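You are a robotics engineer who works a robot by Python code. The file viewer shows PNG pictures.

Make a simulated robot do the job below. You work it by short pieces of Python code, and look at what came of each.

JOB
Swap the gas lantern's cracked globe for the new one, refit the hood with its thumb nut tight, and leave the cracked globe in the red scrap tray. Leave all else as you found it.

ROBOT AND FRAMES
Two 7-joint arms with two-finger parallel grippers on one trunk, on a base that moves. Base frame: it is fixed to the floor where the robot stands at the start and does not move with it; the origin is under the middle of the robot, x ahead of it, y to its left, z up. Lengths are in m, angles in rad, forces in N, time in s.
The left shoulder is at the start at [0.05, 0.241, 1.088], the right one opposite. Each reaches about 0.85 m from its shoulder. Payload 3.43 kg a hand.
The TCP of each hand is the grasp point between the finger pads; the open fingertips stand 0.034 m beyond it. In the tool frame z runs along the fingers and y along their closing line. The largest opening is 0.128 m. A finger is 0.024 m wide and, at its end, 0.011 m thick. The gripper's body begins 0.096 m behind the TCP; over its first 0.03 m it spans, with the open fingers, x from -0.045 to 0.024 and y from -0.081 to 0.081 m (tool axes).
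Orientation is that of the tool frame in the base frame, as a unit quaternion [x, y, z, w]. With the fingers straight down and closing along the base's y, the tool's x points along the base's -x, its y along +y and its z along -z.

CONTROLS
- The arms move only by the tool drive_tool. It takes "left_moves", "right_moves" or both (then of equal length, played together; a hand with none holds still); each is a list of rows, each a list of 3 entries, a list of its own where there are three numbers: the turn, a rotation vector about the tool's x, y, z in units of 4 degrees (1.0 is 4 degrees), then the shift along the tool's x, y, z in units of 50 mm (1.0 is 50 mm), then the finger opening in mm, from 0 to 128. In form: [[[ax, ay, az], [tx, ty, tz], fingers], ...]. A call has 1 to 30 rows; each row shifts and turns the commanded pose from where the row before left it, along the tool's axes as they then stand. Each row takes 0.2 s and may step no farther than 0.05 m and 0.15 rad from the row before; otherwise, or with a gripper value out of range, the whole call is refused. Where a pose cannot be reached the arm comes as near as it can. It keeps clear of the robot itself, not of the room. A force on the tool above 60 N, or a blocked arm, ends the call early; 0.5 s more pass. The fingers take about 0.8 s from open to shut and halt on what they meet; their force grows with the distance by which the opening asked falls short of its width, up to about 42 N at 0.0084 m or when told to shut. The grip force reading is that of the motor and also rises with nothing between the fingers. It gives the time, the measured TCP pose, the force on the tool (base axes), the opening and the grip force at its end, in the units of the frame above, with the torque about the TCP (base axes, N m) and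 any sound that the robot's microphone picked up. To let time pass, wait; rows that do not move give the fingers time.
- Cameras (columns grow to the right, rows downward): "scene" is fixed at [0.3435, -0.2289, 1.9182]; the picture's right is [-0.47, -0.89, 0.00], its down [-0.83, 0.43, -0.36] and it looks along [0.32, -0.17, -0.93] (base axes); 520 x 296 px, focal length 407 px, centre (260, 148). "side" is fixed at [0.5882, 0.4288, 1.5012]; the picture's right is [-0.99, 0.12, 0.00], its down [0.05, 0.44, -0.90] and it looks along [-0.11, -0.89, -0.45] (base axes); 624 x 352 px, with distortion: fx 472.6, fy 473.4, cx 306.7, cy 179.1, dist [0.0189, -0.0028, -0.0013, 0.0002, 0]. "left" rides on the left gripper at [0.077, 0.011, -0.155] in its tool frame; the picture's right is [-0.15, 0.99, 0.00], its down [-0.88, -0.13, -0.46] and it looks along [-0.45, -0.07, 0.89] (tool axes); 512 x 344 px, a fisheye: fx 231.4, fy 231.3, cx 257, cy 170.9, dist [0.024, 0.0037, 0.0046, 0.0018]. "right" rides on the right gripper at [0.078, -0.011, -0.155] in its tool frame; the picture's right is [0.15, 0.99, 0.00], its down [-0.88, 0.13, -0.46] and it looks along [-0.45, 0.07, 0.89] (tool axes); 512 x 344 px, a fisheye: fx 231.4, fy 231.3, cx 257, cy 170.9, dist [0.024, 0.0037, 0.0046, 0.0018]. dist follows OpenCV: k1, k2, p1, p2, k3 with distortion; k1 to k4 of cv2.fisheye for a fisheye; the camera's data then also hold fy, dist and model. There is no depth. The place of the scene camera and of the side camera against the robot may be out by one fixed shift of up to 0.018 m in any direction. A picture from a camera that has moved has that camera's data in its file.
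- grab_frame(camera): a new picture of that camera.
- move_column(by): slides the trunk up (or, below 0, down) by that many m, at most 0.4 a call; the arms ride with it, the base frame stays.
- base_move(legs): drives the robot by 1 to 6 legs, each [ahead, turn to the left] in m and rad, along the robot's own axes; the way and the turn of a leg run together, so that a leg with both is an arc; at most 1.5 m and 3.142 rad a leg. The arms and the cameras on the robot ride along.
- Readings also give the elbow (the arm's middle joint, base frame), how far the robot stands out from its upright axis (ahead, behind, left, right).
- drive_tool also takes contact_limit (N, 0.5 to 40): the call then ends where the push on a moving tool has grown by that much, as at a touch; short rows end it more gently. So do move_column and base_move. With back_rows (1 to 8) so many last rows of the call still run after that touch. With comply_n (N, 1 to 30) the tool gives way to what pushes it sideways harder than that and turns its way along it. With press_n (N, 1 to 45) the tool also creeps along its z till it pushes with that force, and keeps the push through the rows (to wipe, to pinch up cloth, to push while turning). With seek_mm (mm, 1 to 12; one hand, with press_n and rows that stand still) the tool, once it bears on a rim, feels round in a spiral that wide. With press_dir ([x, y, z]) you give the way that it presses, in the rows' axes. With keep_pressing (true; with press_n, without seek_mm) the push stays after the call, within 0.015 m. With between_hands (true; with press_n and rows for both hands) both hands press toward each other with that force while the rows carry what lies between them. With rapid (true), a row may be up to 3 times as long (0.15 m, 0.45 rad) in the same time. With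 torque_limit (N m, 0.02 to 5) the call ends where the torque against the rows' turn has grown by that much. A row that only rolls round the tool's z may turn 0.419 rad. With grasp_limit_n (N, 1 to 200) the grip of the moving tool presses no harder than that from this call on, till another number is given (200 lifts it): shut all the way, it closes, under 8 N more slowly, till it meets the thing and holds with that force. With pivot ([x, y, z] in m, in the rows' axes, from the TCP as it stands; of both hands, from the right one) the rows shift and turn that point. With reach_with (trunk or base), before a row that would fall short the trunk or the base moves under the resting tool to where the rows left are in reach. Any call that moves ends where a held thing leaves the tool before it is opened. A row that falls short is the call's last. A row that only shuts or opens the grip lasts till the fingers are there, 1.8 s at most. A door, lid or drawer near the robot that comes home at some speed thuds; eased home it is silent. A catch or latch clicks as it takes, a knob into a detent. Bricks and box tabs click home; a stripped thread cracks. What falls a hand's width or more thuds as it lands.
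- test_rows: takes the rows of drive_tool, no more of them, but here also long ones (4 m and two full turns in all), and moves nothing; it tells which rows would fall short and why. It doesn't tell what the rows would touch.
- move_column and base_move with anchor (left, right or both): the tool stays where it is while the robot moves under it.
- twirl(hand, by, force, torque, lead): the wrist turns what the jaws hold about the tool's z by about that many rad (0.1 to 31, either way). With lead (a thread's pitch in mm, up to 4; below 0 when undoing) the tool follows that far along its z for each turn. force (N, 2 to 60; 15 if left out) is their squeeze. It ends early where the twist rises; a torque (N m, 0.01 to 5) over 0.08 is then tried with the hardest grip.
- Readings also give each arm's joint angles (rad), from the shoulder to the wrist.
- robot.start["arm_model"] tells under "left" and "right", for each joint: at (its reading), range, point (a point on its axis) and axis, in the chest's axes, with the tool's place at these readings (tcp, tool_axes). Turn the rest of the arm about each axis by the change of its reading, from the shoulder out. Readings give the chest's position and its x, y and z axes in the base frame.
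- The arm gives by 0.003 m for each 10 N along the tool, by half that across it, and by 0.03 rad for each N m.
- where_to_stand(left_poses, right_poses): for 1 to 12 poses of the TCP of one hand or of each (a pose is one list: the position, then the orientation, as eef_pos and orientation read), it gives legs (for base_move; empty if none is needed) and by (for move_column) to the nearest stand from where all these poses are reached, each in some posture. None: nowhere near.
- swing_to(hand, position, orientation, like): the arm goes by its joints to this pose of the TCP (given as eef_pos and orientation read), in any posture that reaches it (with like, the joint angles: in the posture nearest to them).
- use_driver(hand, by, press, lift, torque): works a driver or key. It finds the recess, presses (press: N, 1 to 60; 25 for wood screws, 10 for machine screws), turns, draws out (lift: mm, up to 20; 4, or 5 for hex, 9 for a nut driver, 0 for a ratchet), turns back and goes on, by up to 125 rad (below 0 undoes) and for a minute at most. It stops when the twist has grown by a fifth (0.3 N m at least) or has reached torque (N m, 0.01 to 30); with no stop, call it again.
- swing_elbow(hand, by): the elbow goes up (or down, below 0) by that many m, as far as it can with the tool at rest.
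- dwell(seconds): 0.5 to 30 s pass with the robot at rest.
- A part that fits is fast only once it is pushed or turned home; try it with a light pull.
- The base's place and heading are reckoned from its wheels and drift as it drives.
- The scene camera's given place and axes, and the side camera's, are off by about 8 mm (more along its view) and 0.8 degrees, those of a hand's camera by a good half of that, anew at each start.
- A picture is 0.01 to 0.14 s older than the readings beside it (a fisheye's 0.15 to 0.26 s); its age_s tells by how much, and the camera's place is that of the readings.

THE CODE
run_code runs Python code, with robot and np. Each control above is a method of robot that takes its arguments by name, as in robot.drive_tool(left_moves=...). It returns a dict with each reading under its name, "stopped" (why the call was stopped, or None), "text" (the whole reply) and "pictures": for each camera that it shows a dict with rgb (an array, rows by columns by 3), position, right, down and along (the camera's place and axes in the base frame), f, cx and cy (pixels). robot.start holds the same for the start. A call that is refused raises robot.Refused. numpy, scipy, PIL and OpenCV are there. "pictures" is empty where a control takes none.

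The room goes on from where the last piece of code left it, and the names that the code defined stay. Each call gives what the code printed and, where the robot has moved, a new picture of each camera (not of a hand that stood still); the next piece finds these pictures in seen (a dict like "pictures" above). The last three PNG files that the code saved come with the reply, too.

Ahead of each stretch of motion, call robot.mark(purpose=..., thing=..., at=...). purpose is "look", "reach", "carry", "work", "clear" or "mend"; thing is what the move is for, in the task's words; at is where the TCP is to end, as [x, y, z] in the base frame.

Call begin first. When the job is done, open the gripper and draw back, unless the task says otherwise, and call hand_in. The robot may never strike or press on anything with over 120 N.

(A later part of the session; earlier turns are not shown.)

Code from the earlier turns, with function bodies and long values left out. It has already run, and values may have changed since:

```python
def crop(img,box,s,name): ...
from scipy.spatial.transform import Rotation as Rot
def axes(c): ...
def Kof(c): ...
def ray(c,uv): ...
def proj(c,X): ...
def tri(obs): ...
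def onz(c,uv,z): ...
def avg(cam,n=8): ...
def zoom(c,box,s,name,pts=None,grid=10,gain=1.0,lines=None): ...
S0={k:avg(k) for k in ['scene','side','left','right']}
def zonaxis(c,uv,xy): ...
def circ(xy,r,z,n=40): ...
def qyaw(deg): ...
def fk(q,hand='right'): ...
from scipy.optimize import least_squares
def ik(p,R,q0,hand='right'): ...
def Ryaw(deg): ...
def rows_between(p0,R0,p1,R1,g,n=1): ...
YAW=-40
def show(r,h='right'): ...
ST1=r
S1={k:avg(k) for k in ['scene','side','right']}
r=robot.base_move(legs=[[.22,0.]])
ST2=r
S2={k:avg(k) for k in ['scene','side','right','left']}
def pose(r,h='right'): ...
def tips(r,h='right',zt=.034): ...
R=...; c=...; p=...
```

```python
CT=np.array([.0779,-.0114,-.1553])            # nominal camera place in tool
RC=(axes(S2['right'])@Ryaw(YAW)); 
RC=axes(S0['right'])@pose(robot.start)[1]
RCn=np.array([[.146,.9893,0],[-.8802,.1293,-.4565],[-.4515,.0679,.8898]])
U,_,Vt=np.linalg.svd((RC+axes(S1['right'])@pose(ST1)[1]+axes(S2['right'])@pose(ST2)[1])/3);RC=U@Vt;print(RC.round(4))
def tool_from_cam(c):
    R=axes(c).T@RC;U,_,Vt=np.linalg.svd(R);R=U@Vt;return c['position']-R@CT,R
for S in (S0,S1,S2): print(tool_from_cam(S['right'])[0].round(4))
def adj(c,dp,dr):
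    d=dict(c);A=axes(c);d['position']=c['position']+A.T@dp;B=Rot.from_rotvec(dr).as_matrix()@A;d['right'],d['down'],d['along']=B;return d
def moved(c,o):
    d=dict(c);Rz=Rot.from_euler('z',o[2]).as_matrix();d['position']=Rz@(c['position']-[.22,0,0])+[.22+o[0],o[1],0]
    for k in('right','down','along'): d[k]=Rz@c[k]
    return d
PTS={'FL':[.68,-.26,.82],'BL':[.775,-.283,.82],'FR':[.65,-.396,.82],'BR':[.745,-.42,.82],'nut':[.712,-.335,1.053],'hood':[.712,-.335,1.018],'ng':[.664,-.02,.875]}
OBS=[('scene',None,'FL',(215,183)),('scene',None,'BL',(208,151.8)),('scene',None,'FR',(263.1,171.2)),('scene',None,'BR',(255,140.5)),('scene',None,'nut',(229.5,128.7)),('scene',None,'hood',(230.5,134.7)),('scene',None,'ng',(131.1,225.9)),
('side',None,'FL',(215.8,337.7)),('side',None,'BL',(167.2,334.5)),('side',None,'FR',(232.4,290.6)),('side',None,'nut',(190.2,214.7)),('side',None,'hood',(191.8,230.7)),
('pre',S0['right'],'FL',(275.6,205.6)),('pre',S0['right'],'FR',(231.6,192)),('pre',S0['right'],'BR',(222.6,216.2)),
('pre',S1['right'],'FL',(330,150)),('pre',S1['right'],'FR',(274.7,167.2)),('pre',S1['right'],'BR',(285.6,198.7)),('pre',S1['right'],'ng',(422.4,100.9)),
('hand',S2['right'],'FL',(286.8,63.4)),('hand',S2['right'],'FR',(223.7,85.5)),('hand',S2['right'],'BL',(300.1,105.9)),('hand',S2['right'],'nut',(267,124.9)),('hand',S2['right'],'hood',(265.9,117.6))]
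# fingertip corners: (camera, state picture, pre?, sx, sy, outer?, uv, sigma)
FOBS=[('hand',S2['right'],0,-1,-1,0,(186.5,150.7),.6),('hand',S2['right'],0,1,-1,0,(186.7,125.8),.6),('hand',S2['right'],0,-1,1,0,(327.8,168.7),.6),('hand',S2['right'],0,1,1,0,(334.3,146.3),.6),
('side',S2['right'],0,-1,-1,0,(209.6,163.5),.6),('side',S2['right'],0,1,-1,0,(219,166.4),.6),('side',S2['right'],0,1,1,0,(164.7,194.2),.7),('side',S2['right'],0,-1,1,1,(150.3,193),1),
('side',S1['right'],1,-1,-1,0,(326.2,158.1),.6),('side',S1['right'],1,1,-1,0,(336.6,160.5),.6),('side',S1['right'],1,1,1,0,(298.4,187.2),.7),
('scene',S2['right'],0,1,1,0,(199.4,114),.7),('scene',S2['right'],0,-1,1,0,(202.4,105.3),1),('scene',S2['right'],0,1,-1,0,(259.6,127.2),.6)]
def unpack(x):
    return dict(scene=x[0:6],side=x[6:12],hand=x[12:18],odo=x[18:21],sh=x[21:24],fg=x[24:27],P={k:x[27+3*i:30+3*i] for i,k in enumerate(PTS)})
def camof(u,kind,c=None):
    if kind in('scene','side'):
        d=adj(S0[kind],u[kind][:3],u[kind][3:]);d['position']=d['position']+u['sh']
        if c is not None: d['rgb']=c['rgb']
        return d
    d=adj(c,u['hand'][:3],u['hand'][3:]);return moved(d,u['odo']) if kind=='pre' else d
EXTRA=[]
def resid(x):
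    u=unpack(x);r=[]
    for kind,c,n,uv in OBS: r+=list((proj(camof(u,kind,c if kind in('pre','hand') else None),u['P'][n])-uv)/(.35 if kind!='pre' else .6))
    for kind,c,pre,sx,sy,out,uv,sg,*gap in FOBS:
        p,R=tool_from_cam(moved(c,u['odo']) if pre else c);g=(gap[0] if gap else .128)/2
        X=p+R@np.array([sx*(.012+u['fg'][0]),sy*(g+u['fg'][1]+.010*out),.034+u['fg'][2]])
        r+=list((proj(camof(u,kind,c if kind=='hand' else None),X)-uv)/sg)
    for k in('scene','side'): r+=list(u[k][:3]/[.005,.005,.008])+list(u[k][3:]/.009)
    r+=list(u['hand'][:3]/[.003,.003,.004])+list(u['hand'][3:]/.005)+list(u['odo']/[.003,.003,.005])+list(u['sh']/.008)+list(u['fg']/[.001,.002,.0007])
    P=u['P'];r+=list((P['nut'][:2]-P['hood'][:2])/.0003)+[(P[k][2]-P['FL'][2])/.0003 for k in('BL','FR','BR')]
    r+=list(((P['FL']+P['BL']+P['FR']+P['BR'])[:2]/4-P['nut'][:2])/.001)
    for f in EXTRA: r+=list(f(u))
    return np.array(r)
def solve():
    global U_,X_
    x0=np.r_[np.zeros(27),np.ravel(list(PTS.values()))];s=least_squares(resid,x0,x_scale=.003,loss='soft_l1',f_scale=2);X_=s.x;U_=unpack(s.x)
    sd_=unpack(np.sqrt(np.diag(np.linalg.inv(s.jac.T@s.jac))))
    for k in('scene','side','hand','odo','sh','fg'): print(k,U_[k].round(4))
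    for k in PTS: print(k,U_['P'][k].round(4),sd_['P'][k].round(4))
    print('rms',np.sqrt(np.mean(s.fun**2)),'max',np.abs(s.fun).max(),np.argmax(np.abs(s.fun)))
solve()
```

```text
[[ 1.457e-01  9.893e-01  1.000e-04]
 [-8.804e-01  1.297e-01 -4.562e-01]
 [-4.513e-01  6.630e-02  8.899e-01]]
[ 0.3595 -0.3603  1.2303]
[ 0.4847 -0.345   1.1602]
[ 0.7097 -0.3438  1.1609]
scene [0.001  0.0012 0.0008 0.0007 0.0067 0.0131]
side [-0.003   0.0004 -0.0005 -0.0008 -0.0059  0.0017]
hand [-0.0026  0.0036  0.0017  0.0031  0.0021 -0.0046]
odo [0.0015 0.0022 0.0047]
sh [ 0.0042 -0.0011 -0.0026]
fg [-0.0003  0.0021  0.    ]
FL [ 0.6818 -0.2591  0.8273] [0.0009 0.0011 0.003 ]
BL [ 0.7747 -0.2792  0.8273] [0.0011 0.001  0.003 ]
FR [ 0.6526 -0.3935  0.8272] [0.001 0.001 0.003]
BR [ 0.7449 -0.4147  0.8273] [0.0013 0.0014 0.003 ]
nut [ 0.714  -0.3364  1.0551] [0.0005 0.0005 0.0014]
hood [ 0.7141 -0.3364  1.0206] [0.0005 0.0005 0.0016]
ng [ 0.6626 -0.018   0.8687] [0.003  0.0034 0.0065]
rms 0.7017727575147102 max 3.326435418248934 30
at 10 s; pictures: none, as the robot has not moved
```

```python
from scipy.spatial.transform import Slerp
CMD={'p':np.array([.7094,-.3432,1.1603]),'R':Ryaw(-40),'g':128.}
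def smooth_path(P,rad):
    P=[np.array(p,float) for p in P];out=[P[0]]
    for i in range(1,len(P)-1):
        a,b,c=P[i-1],P[i],P[i+1];r=rad[i-1] if np.ndim(rad) else rad
        la,lc=np.linalg.norm(a-b),np.linalg.norm(c-b)
        s=b+(a-b)/la*min(r,la*(.999 if i==1 else .5));e=b+(c-b)/lc*min(r,lc*(.999 if i==len(P)-2 else .5))
        for t in np.linspace(0,1,15): out.append((1-t)**2*s+2*t*(1-t)*b+t*t*e)
    out.append(P[-1]);return np.array(out)
def plan(way,R1=None,g=None,step=.03,rad=.04,n=None,rot=(0,1),gr=(0,1),ease=True):
    p0,R0,g0=CMD['p'],CMD['R'],CMD['g'];R1=R0 if R1 is None else R1;g=g0 if g is None else g
    C=smooth_path([p0]+list(way),rad);s=np.r_[0,np.cumsum(np.linalg.norm(np.diff(C,axis=0),axis=1))];L=s[-1]
    rv=Rot.from_matrix(R0.T@R1).as_rotvec();ang=np.linalg.norm(rv)
    if n is None: n=int(max(2,np.ceil(L/step*(1.35 if ease else 1)),np.ceil(ang/(rot[1]-rot[0])/.14*(1.35 if ease else 1))))
    v=np.array([min(1,(i+.7)/(.25*n+.2),(n-i-.3)/(.3*n+.2)) for i in range(n)]) if ease else np.ones(n)
    f=np.cumsum(v)/v.sum();ps=[];
    for t in f:
        p=np.array([np.interp(t*L,s,C[:,k]) for k in range(3)]) if L>1e-9 else p0
        a=np.clip((t-rot[0])/(rot[1]-rot[0]),0,1);b=np.clip((t-gr[0])/(gr[1]-gr[0]),0,1)
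        ps.append((p,R0@Rot.from_rotvec(rv*a).as_matrix(),g0+(g-g0)*b))
    return ps
def torows(ps):
    p,R=CMD['p'],CMD['R'];rows=[]
    for q,Q,g in ps:
        rows.append([[float(v) for v in Rot.from_matrix(R.T@Q).as_rotvec()/np.radians(4)],[float(v) for v in R.T@(q-p)/.05],float(g)]);p,R=q,Q
    return rows
def run(ps,**kw):
    global LAST
    r=robot.drive_tool(right_moves=torows(ps),**kw);LAST=r
    CMD['p'],CMD['R'],CMD['g']=ps[-1]
    if r['stopped'] or 'press_n' in kw or 'comply_n' in kw: resync(r)
    show(r);print('  cmd',CMD['p'].round(4),'cam-tcp',tcpnow()[0].round(4))
    extra=[l for l in r['text'].split('\n') if not l.startswith(('left_','right_','t:','trunk','robot x','stands','chest'))]
    if extra: print('  ',extra)
    return r
def tcpnow(): return tool_from_cam(robot.grab_frame(camera='right')['pictures']['right'])
def resync(r):
    p,R=tcpnow();CMD['p']=(p+np.array(r['right_eef_pos']))/2;CMD['R']=R
def yawof(R): return np.degrees(np.arctan2(-R[1,0],-R[0,0]))
def snap(cams=('side','right','scene'),n=6): return {k:avg(k,n) for k in cams}
def CAM(S,k): return camof(U_,'hand' if k=='right' else k,S[k])
AX=np.array([.714,-.3364])
robot.mark(purpose='reach',thing='thumb nut',at=[.714,-.3364,1.077])
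ps=plan([[*AX,1.100]],Ryaw(-90),44,step=.02)
print(len(ps),robot.test_rows(right_moves=torows(ps))['text'])
r=run(ps);S3=snap();ST3=r
print(yawof(tcpnow()[1]))
cs=[(.013,1.055),(.018,1.041),(.0425,1.0206)]
M=np.vstack([circ(AX,a,z) for a,z in cs]+[tips(r)])
zoom(S3['right'],(200,85,320,205),8,'a.png',pts=proj(CAM(S3,'right'),M),gain=1.3)
zoom(S3['side'],(160,180,225,250),13,'b.png',pts=proj(CAM(S3,'side'),M),gain=1.4)
```

```text
9 every row is in reach
stopped None | t 12.2 pos [0.714, -0.3355, 1.1004] q [0.707, 0.707, 0.0, -0.002] F [-0.4, -0.5, 0.4] T [0.03, -0.01, 0.01] gap 0.0438 grip 0.0 j [2.234, 0.887, -2.133, 1.527, -1.168, 1.571, -1.047] chest [0.224, -0.0006, 1.2092]
  cmd [ 0.714  -0.3364  1.1   ] cam-tcp [ 0.7143 -0.3368  1.1005]
   ["right joints allow a turn about the tool's z of: [4.189, -1.92]"]
-89.92202690764996
at 12 s; pictures: scene, right, side, a.png, b.png
```

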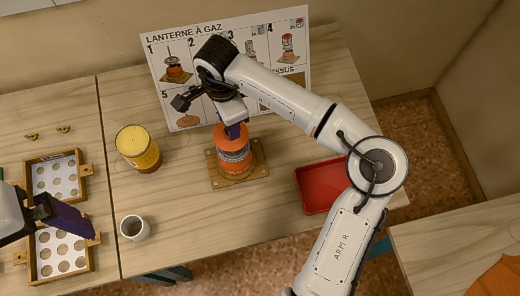

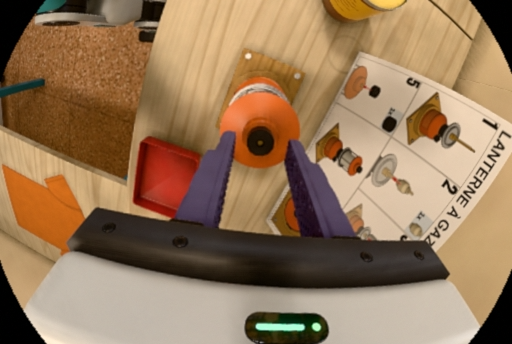

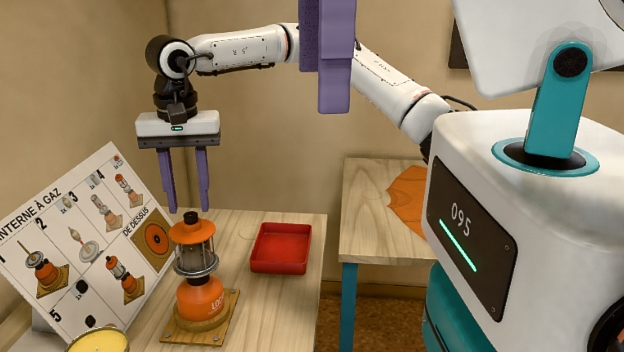

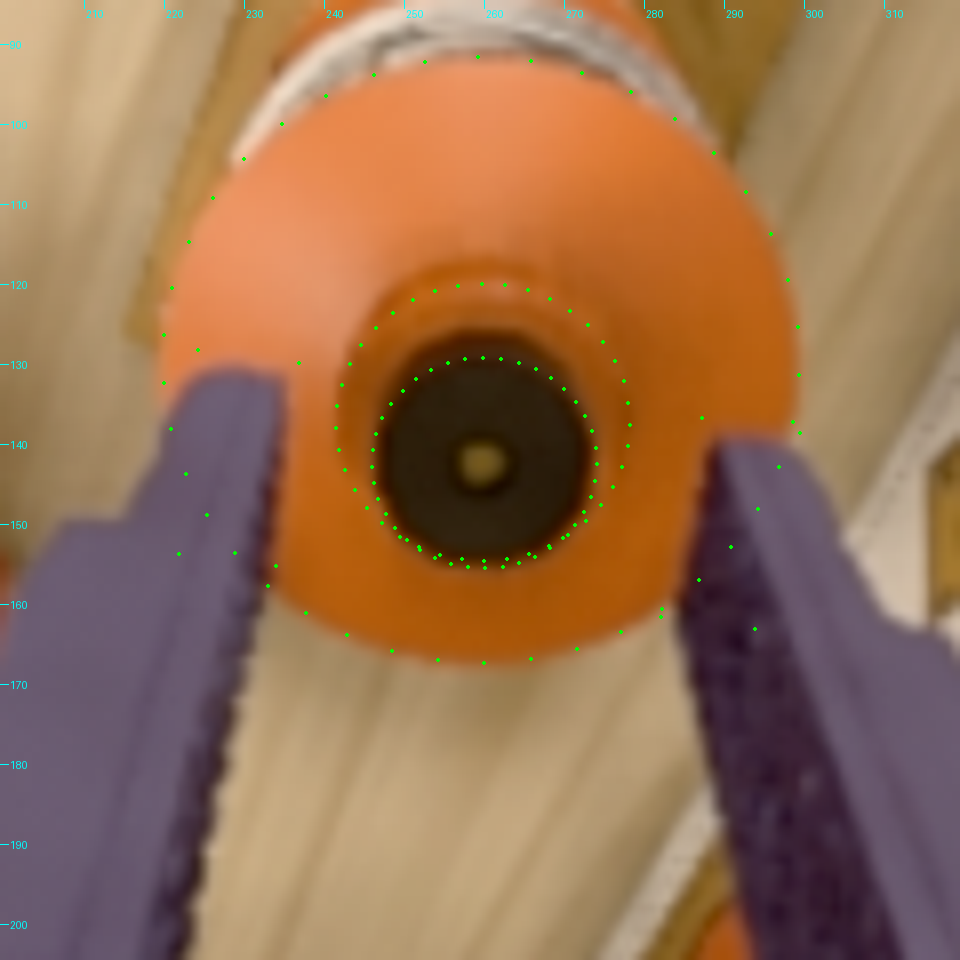

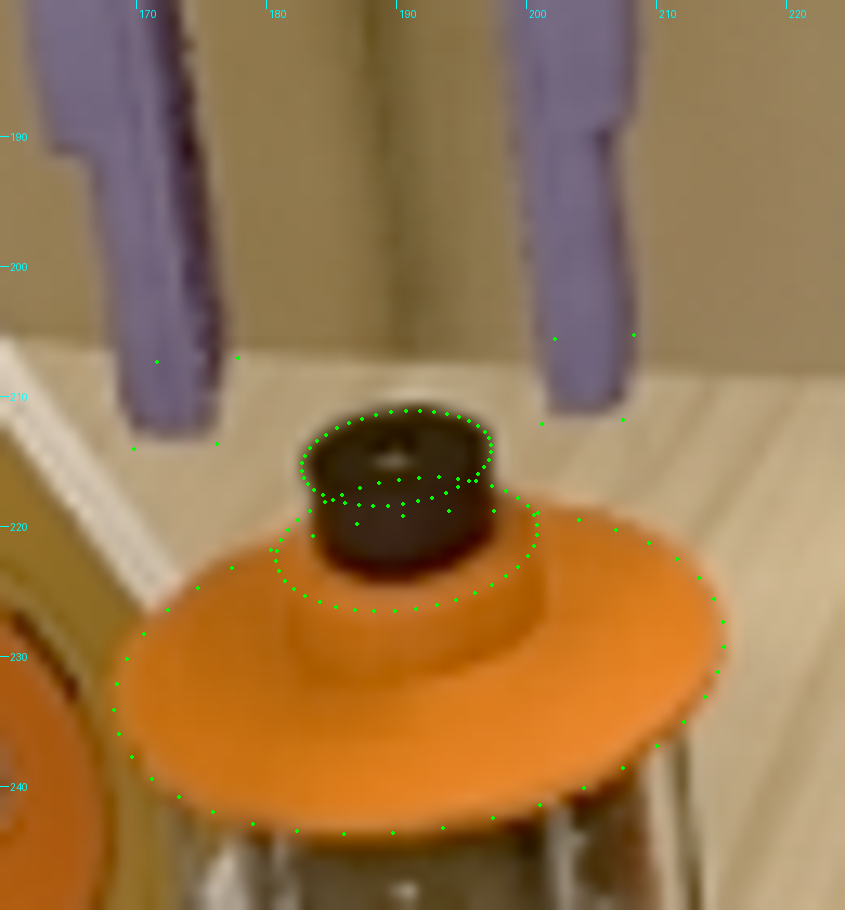

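```python
AX=np.array([.7140,-.3362])
r=run(plan([[*AX,1.0775]],None,36,step=.008))
S4=snap();
robot.mark(purpose='work',thing='thumb nut',at=[*AX,1.079])
r=robot.twirl(hand='right',by=-6.28,force=20,torque=.6,lead=-1.0);print(r['text']);resync(r);CMD['g']=r['right_finger_gap']*1000
S5=snap();print(CMD['p'],yawof(CMD['R']))
zoom(S4['side'],(160,180,225,250),13,'a.png',gain=1.4)
zoom(S5['side'],(160,180,225,250),13,'b.png',gain=1.4)
zoom(S5['right'],(200,85,320,205),8,'c.png',gain=1.3)
```

```text
stopped None | t 13.9 pos [0.7146, -0.3353, 1.0782] q [0.707, 0.707, 0.0, -0.002] F [0.6, 0.0, -0.3] T [-0.01, 0.0, 0.03] gap 0.0361 grip 0.0 j [2.196, 0.901, -2.14, 1.555, -1.196, 1.527, -1.035] chest [0.224, -0.0005, 1.2092]
  cmd [ 0.714  -0.3362  1.0775] cam-tcp [ 0.7152 -0.3369  1.0772]
   ["right joints allow a turn about the tool's z of: [4.014, -1.92]"]
t: 48.7
left_eef_pos: [0.5285, -0.0062, 1.4052]
left_orientation: [-0.001, 1.0, -0.002, 0.001]
left_contact_force: [-0.4, 0.0, 0.2]
left_mean force: [-0.09, 0.03, -0.15]
left_wrist_torque: [-0.01, 0.04, -0.01]
left_finger_gap: 0.1283
left_grasp_force: 0.1
left_joint angles: [2.8, -0.023, -1.955, 0.953, -0.34, 2.007, -2.122]
left_elbow: [0.3835, 0.2175, 1.4976]
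right_eef_pos: [0.7132, -0.3377, 1.0788]
right_orientation: [0.704, 0.71, 0.002, -0.001]
right_contact_force: [0.5, -0.3, -0.3]
right_mean force: [0.14, -0.05, -0.01]
right_wrist_torque: [-0.02, 0.0, 0.03]
right_finger_gap: 0.0384
right_grasp_force: 0.1
right_joint angles: [1.819, 0.976, -1.585, 1.56, -1.431, 1.759, -0.981]
right_elbow: [0.458, -0.4871, 1.256]
trunk travel left (down, up): [-0.38, 0.021]
robot x, y, heading: [0.2238, -0.0034, -0.001]
stands out: [0.554, 0.28, 0.297, 0.548]
chest position: [0.224, -0.0005, 1.2092]
chest axes: [[1.0, 0.0001, 0.0], [-0.0001, 1.0, 0.0], [0.0, 0.0, 1.0]]
fingers rolled: -6.283
strokes: 4
[ 0.71384787 -0.33763959  1.07965435] -89.55712273876102
at 49 s; pictures: scene, right, side, a.png, b.png, c.png
```

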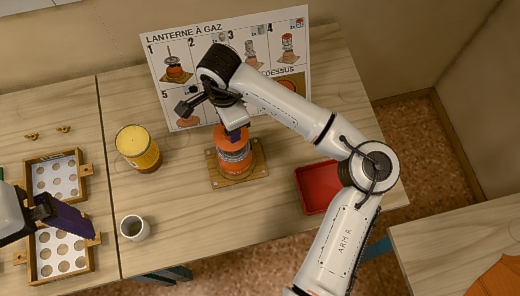

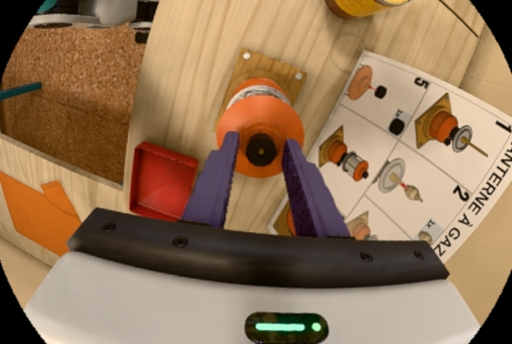

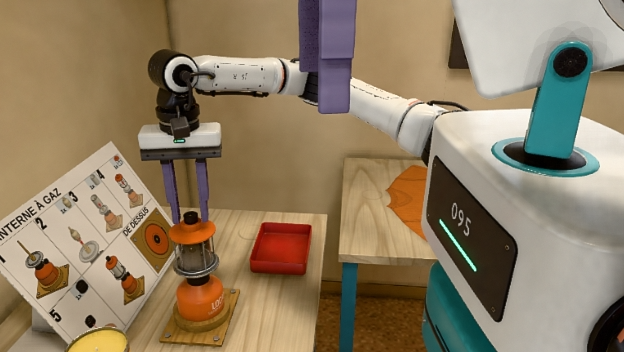

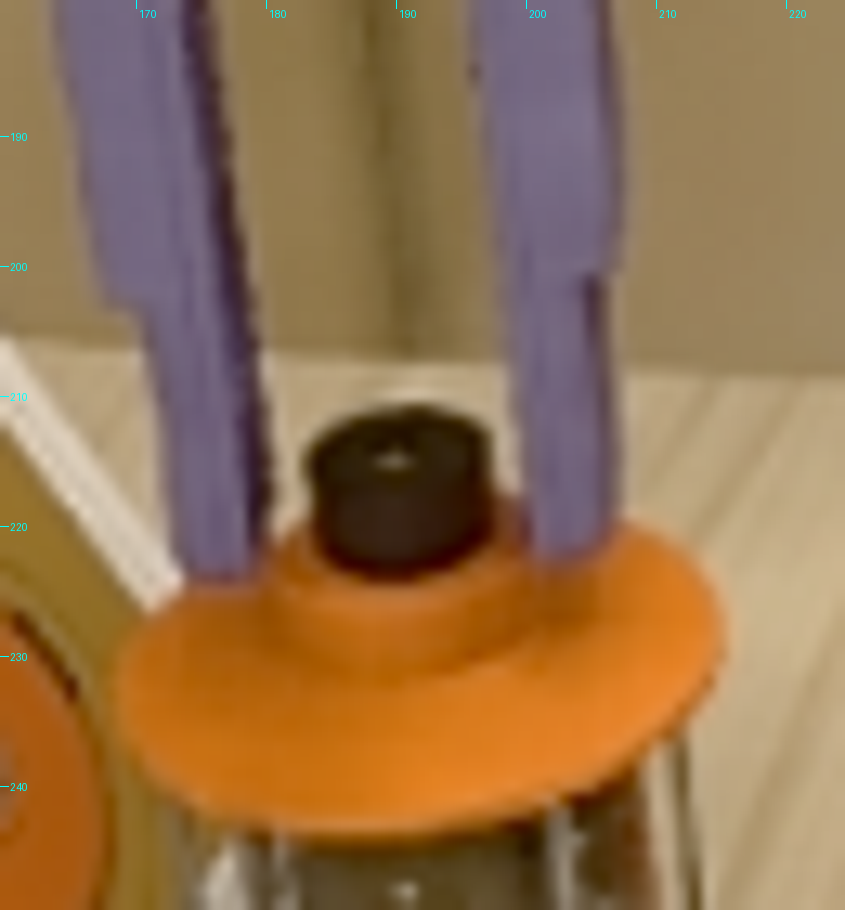

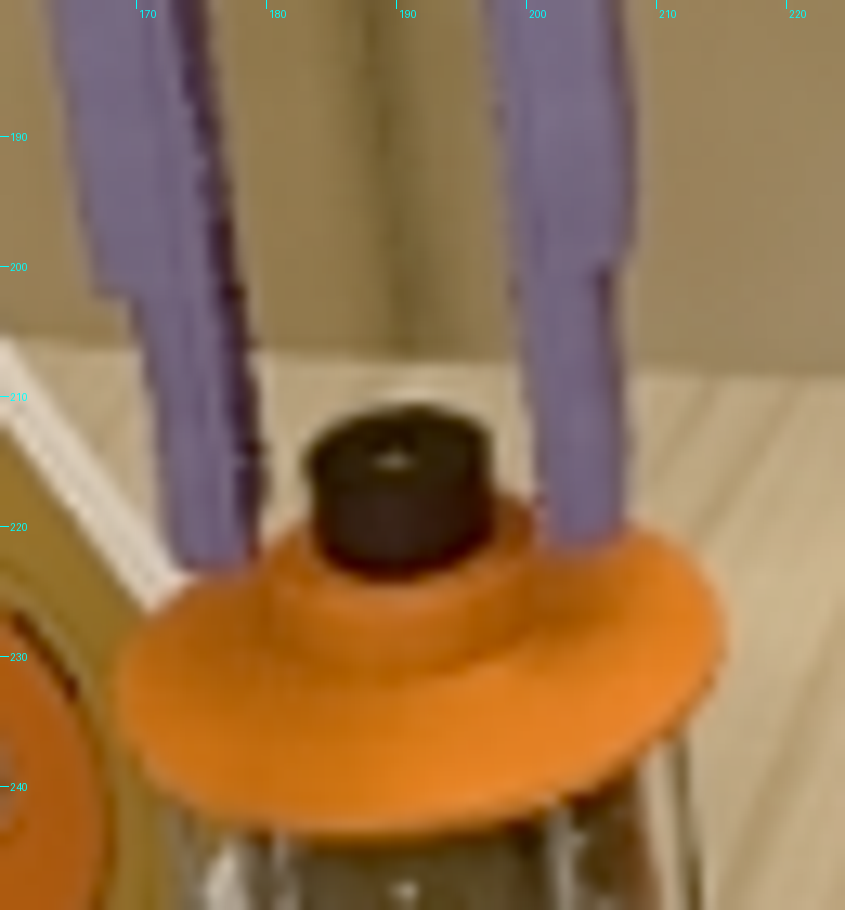

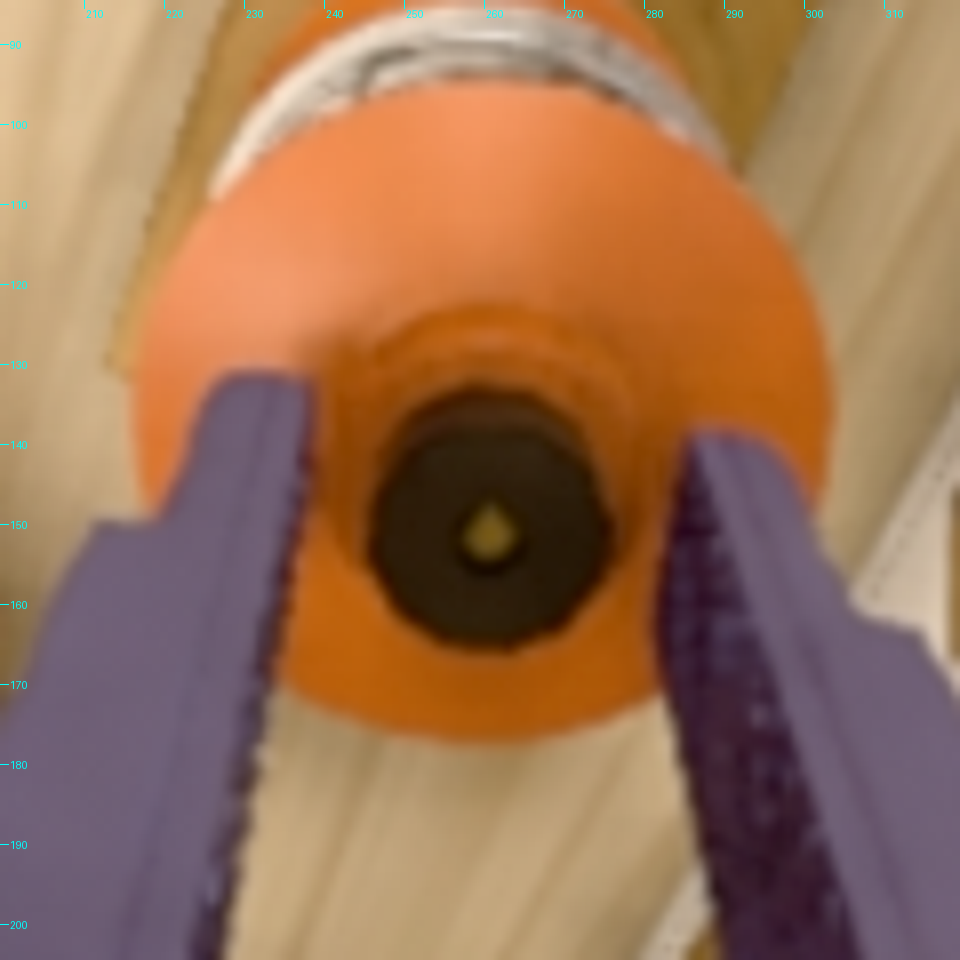

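```python
a=S4['side']['rgb'].astype(float);b=S5['side']['rgb'].astype(float)
np.set_printoptions(linewidth=200,suppress=True)
for im in (S0['side']['rgb'].astype(float),a,b): print(im[207:229,187:194,0].mean(1).round(0))
d=np.clip(128+3*(b-a),0,255).astype(np.uint8)
zoom({'rgb':d},(160,195,230,290),10,'a.png')
zoom(S4['right'],(200,85,320,205),8,'b.png',gain=1.6)
zoom(S5['right'],(200,85,320,205),8,'c.png',gain=1.6)
```

```text
[112. 162. 164. 169.  90.  39.  33.  33.  54.  41.  38.  33.  34.  34.  34.  32.  36.  88. 174. 188. 176. 169.]
[110. 158. 159. 165.  81.  27.  20.  23.  40.  27.  26.  28.  29.  29.  30.  27.  30.  72. 146. 173. 170. 165.]
[109. 157. 158. 164.  81.  27.  20.  23.  40.  27.  25.  28.  29.  29.  28.  27.  29.  73. 149. 172. 169. 163.]
at 49 s; pictures: a.png, b.png, c.png
```

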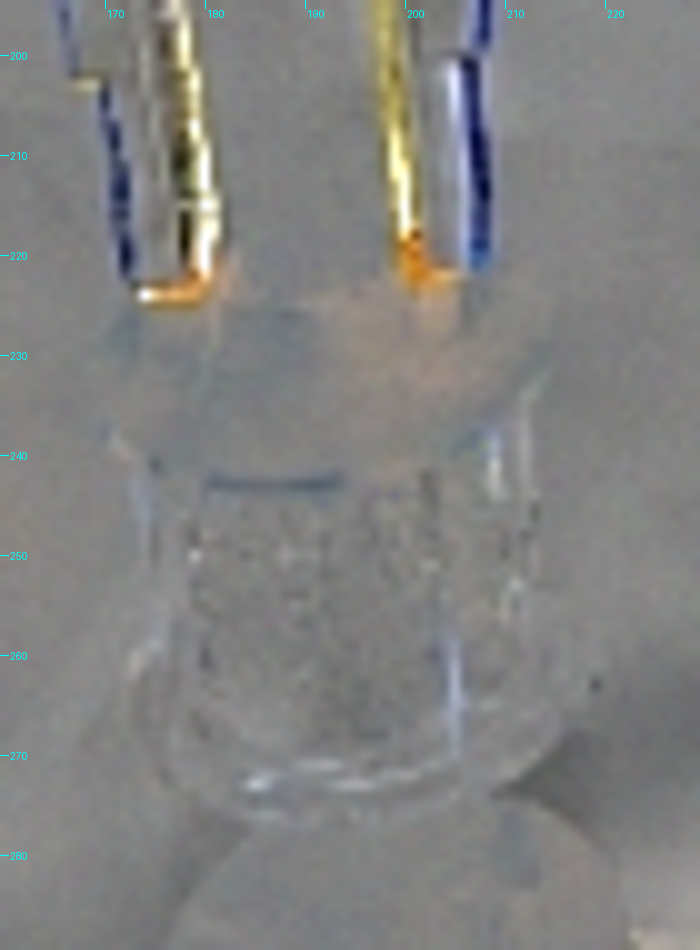

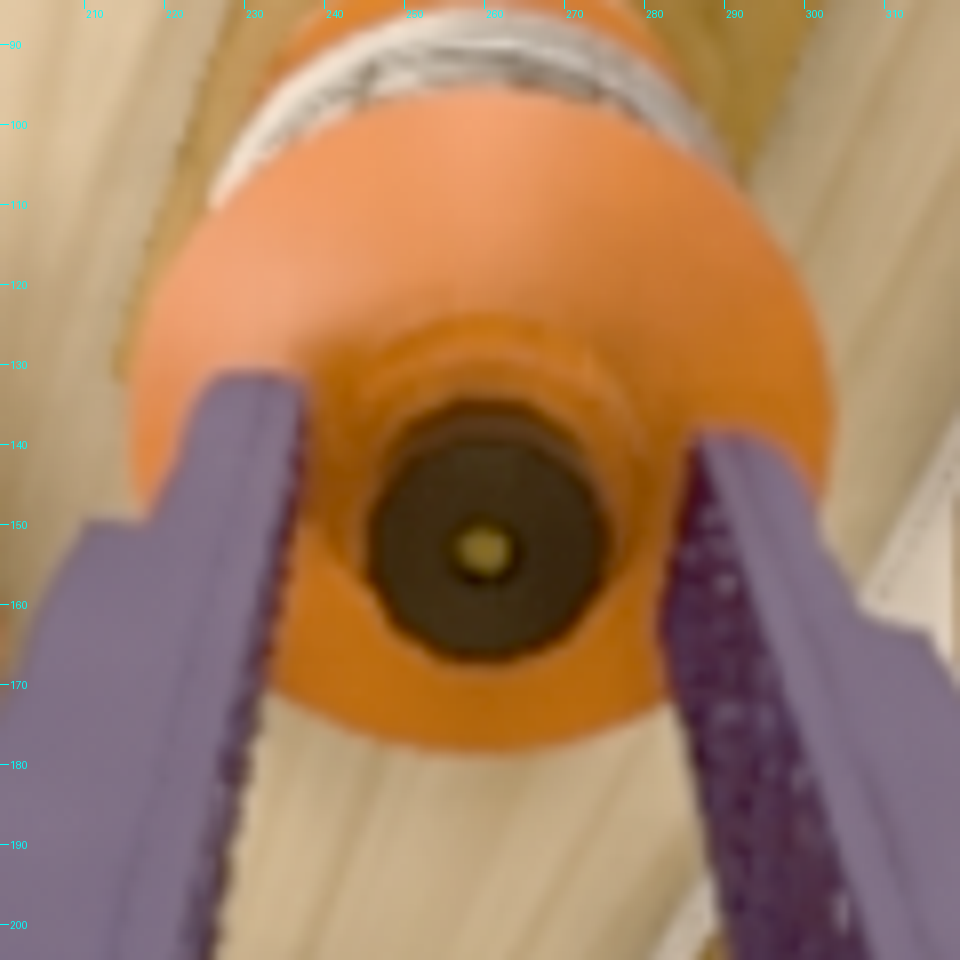

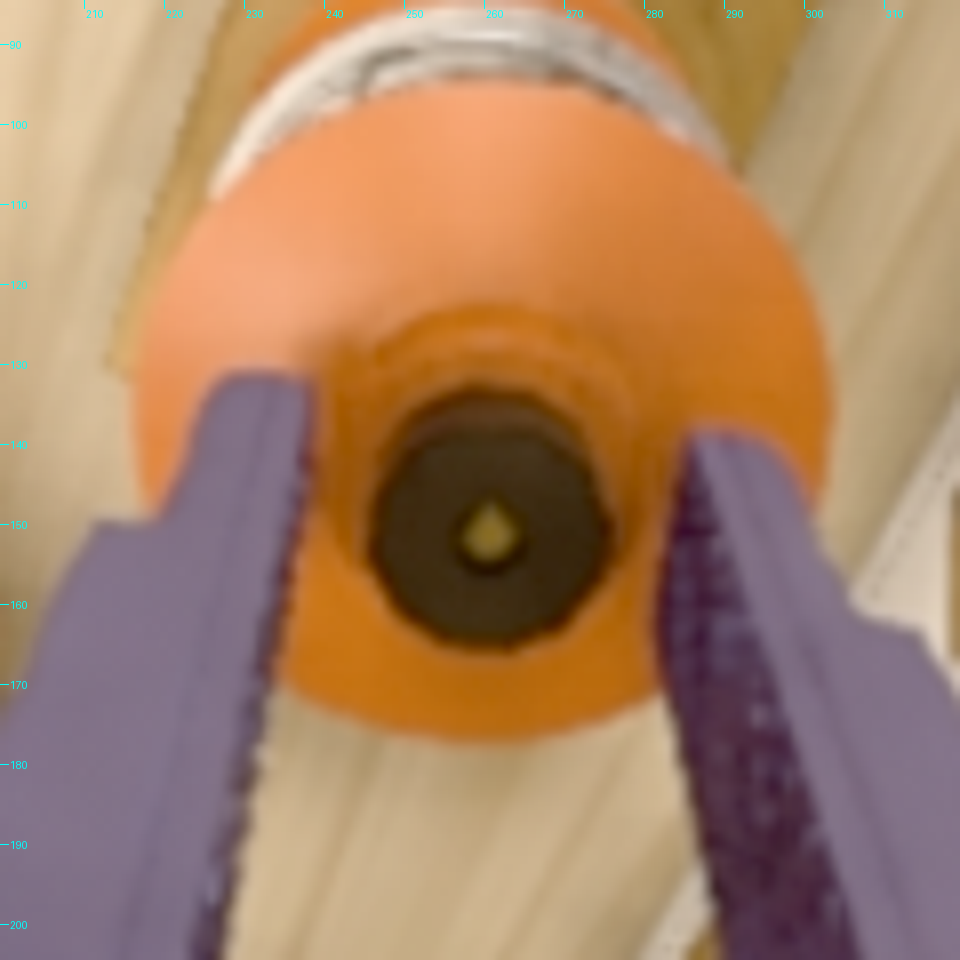

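```python
robot.mark(purpose='mend',thing='thumb nut',at=[*AX,1.081])
CMD['p']=np.array([.7140,-.3366,1.0788]);CMD['R']=Ryaw(-90)
ps=plan([[*AX,1.081]],None,None,n=2);ps+=[(ps[-1][0],ps[-1][1],0.)]*3
r=run(ps,grasp_limit_n=30)
print(r.get('right_mean force'))
import time;time.sleep(.4)
S6=snap()
zoom(S6['side'],(160,180,225,250),13,'a.png',gain=1.4)
zoom(S6['right'],(200,85,320,205),8,'c.png',gain=1.6)
```

```text
stopped None | t 50.6 pos [0.7127, -0.3373, 1.0807] q [0.704, 0.71, 0.002, -0.001] F [0.0, -0.4, 0.8] T [0.0, 0.0, 0.0] gap 0.0245 grip 25.5 j [1.822, 0.974, -1.583, 1.557, -1.429, 1.765, -0.983] chest [0.224, -0.0005, 1.2092]
  cmd [ 0.714  -0.3362  1.081 ] cam-tcp [ 0.7142 -0.3379  1.0806]
   ["right joints allow a turn about the tool's z of: [4.014, -1.92]"]
[0.08, 0.22, -0.35]
at 51 s; pictures: scene, right, side, a.png, c.png
```

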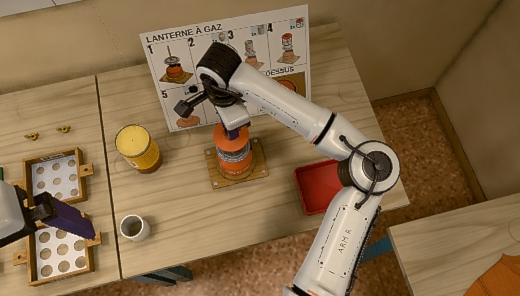

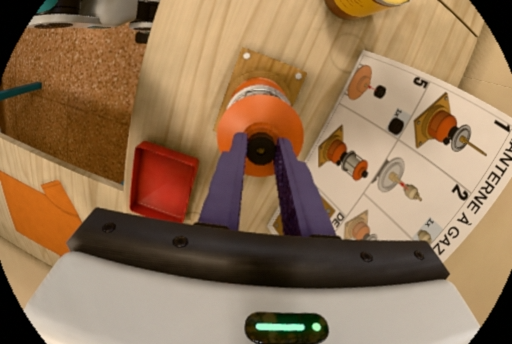

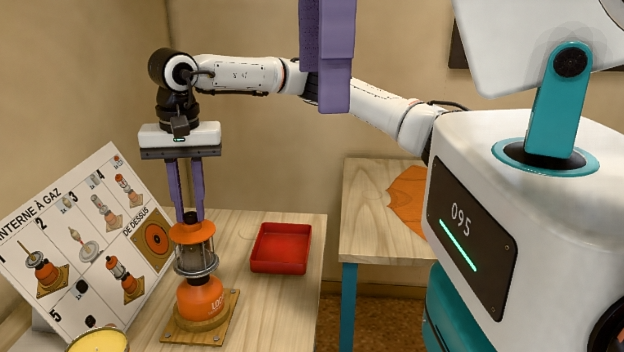

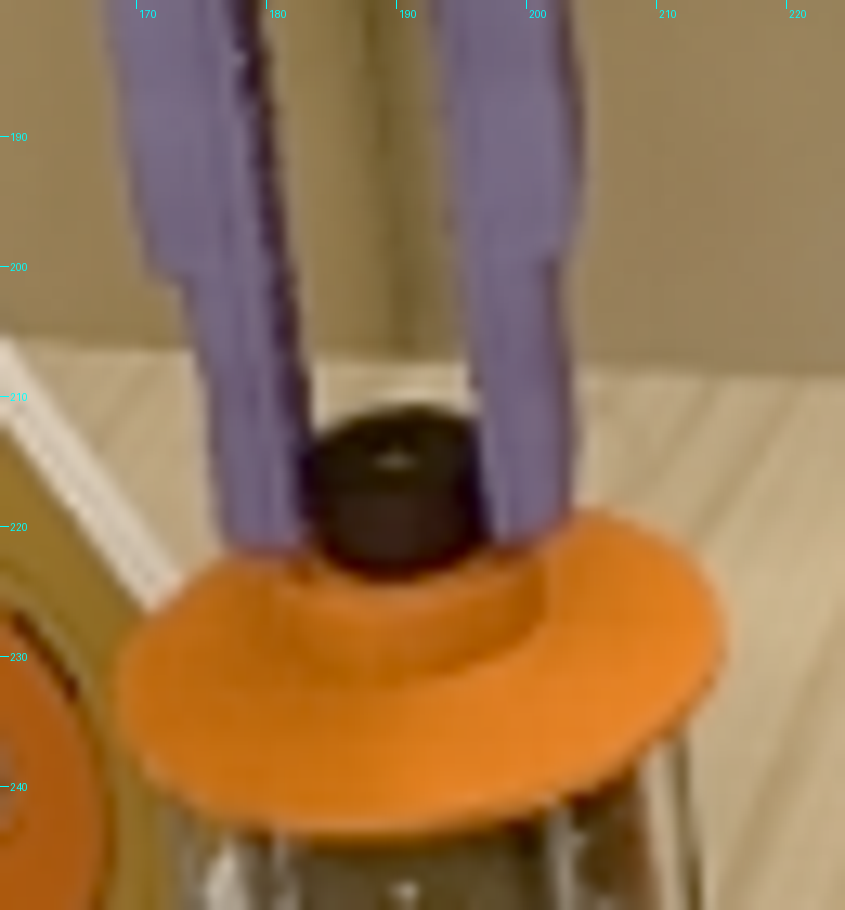

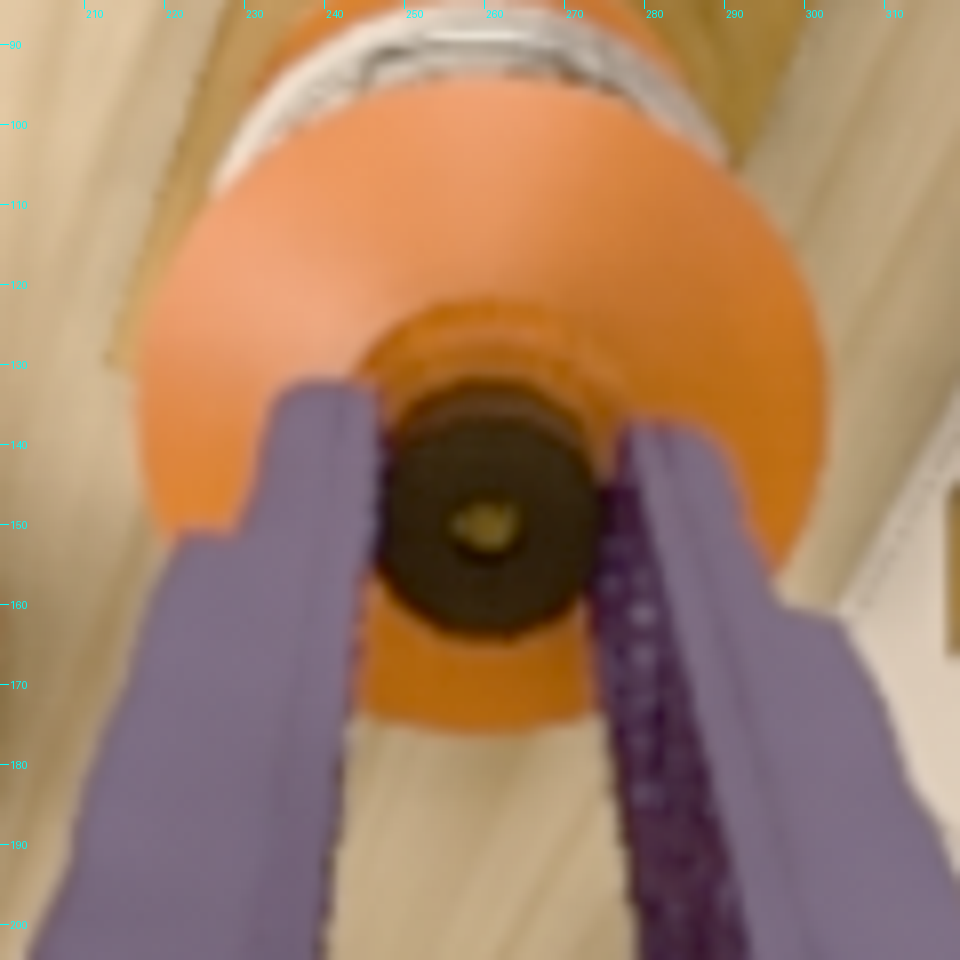

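```python
CMD['p']=np.array([.7135,-.3375,1.0807]);CMD['R']=tcpnow()[1]
def roll(ang,dz=0,n=None,g=None):
    n=n or int(np.ceil(abs(ang)/.3))+1;p,R=CMD['p'],CMD['R'];g=CMD['g'] if g is None else g
    v=np.array([min(1,(i+.8)/2.,(n-i-.2)/2.) for i in range(n)]);f=np.cumsum(v)/v.sum()
    return [(p+np.array([0,0,dz*t]),R@Rot.from_rotvec([0,0,ang*t]).as_matrix(),g) for t in f]
robot.mark(purpose='work',thing='thumb nut',at=[*AX,1.081])
r=run(roll(-1.7,.0003,n=10),grasp_limit_n=200,torque_limit=1.0)
time.sleep(.4);S7=snap()
for im in (S6,S7): print(im['side']['rgb'][207:229,188:193,0].mean(1).round(0))
zoom(S7['side'],(160,195,230,290),10,'a.png',gain=1.4)
zoom(S7['right'],(200,85,320,205),8,'c.png',gain=1.6)
```

```text
stopped None | t 53.8 pos [0.7129, -0.3353, 1.0823] q [-0.067, 0.998, 0.002, 0.001] F [-0.5, 0.5, -1.1] T [-0.02, -0.01, -0.13] gap 0.0234 grip 38.2 j [1.775, 0.97, -1.517, 1.555, -1.454, 1.791, -2.676] chest [0.224, -0.0005, 1.2093]
  cmd [ 0.7135 -0.3375  1.081 ] cam-tcp [ 0.7144 -0.3375  1.0814]
   ["right joints allow a turn about the tool's z of: [5.585, -0.175]"]
[108. 154. 158. 166.  71.  21.  15.  18.  37.  21.  21.  27.  29.  29.  29.  28.  28.  63. 145. 172. 172. 167.]
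[ 71.  76.  77.  80.  80.  81.  81.  84.  85.  85.  84.  83.  83.  82.  82.  80.  80.  82.  77. 114. 133. 140.]
at 54 s; pictures: scene, right, side, a.png, c.png
```

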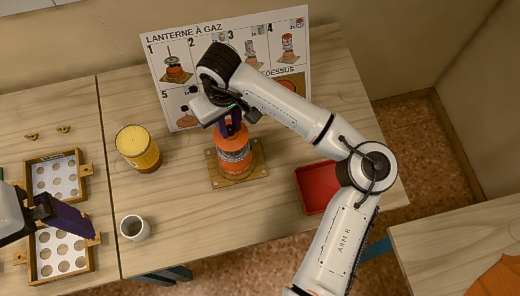

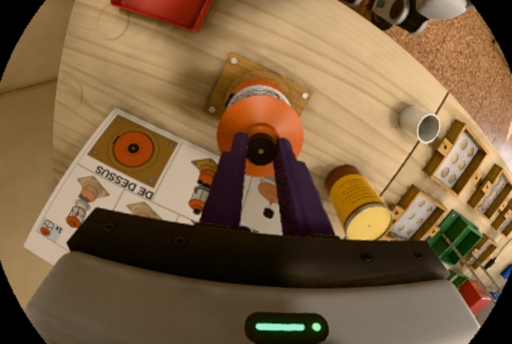

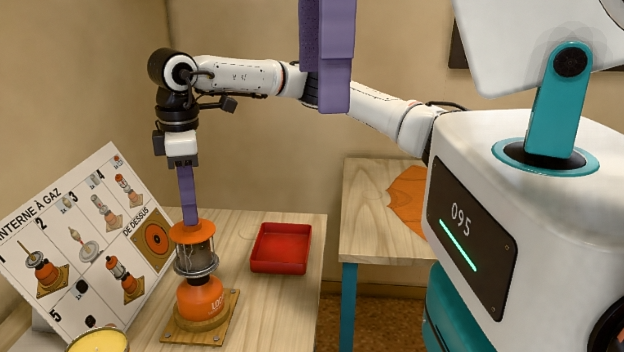

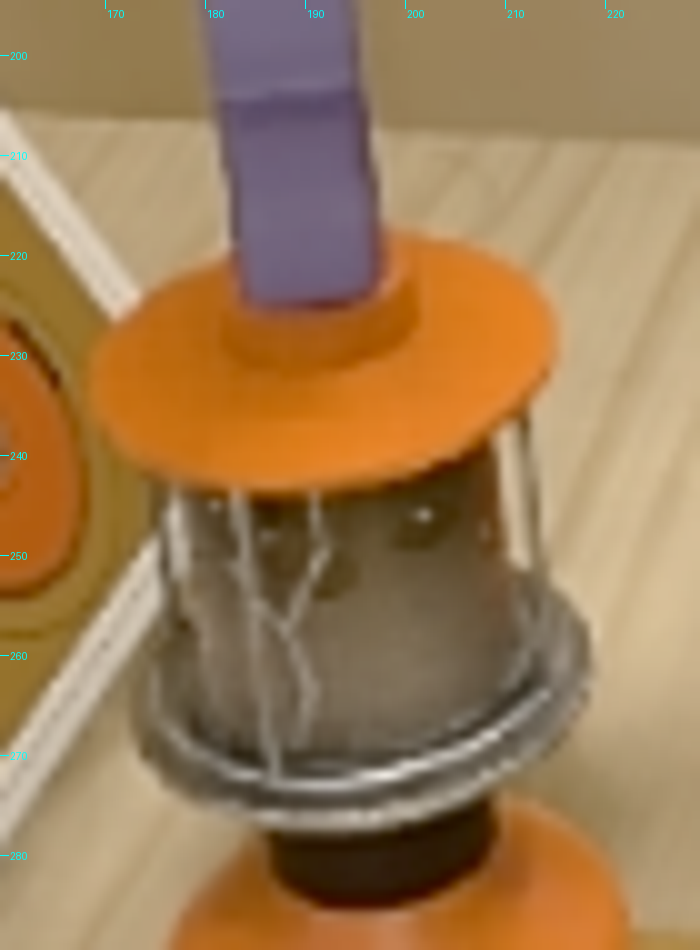

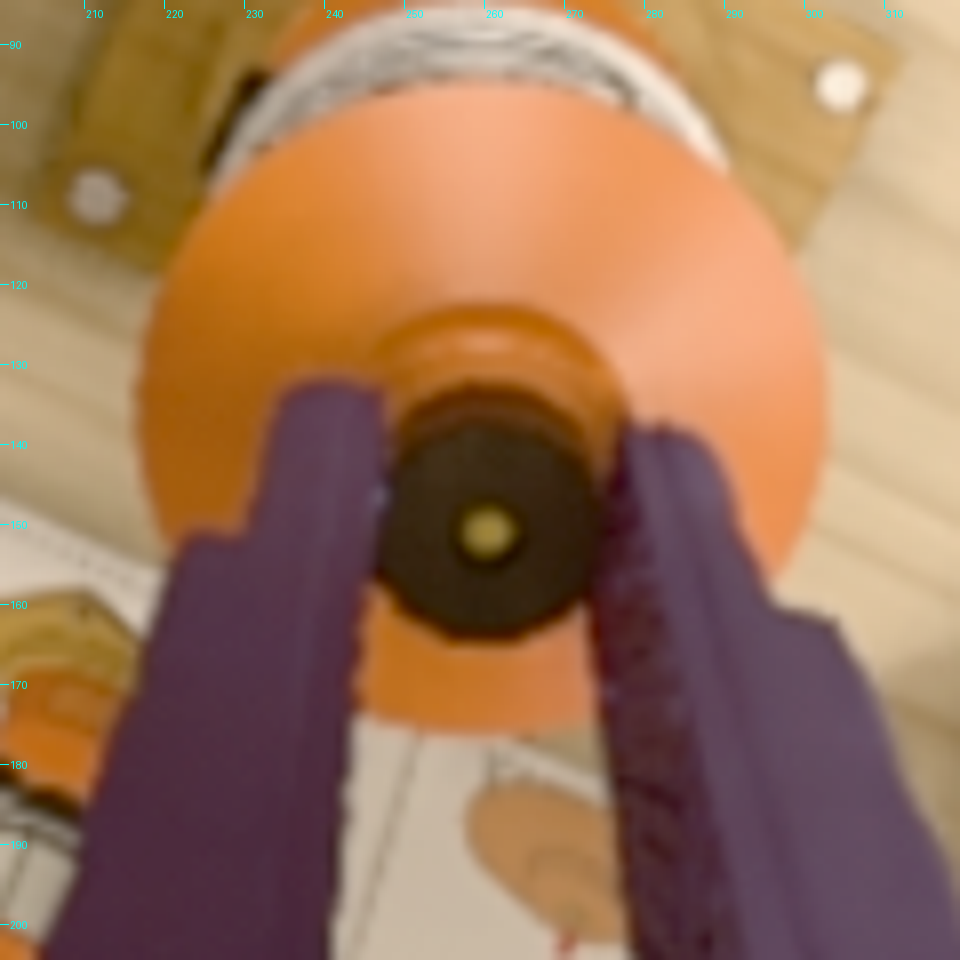

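```python
def hold(g,n=1): return [(CMD['p'].copy(),CMD['R'].copy(),float(g))]*n
def roll(ang,dz=0,n=None,g=None,rate=.38):
    if n is None: n=int(np.ceil(abs(ang)/rate+1.3))
    p,R=CMD['p'],CMD['R'];g=CMD['g'] if g is None else g
    v=np.array([min(1,(i+.8)/2.,(n-i-.2)/2.) for i in range(n)]);f=np.cumsum(v)/v.sum()
    return [(p+R@np.array([0,0,-dz*t]),R@Rot.from_rotvec([0,0,ang*t]).as_matrix(),g) for t in f]
ps=hold(33)+roll(4.85,g=33.)
print(robot.test_rows(right_moves=torows(ps))['text'])
r=run(ps)
time.sleep(.4);S8=snap()
for im in (S4,S6,S8): print(im['side']['rgb'][207:229,188:193,0].mean(1).round(0))
zoom(S8['side'],(160,195,230,290),10,'a.png',gain=1.4)
zoom(S8['right'],(200,85,320,205),8,'c.png',gain=1.6)
```

```text
every row is in reach
stopped None | t 57.8 pos [0.7126, -0.3357, 1.0828] q [-0.706, 0.708, 0.0, 0.003] F [-0.2, -0.6, 0.7] T [0.0, -0.02, 0.01] gap 0.0334 grip 0.0 j [1.899, 0.97, -1.681, 1.557, -1.388, 1.728, 2.164] chest [0.223, 0.0004, 1.2046]
  cmd [ 0.7135 -0.3375  1.081 ] cam-tcp [ 0.7144 -0.3372  1.0832]
   ["right joints allow a turn about the tool's z of: [0.873, -5.061]"]
[107. 156. 159. 167.  73.  25.  19.  22.  46.  28.  26.  29.  30.  30.  30.  28.  28.  62. 145. 173. 172. 166.]
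[108. 154. 158. 166.  71.  21.  15.  18.  37.  21.  21.  27.  29.  29.  29.  28.  28.  63. 145. 172. 172. 167.]
[106. 155. 159. 166.  69.  24.  19.  21.  43.  27.  26.  29.  30.  31.  30.  29.  28.  63. 146. 172. 170. 165.]
at 58 s; pictures: scene, right, side, a.png, c.png
```

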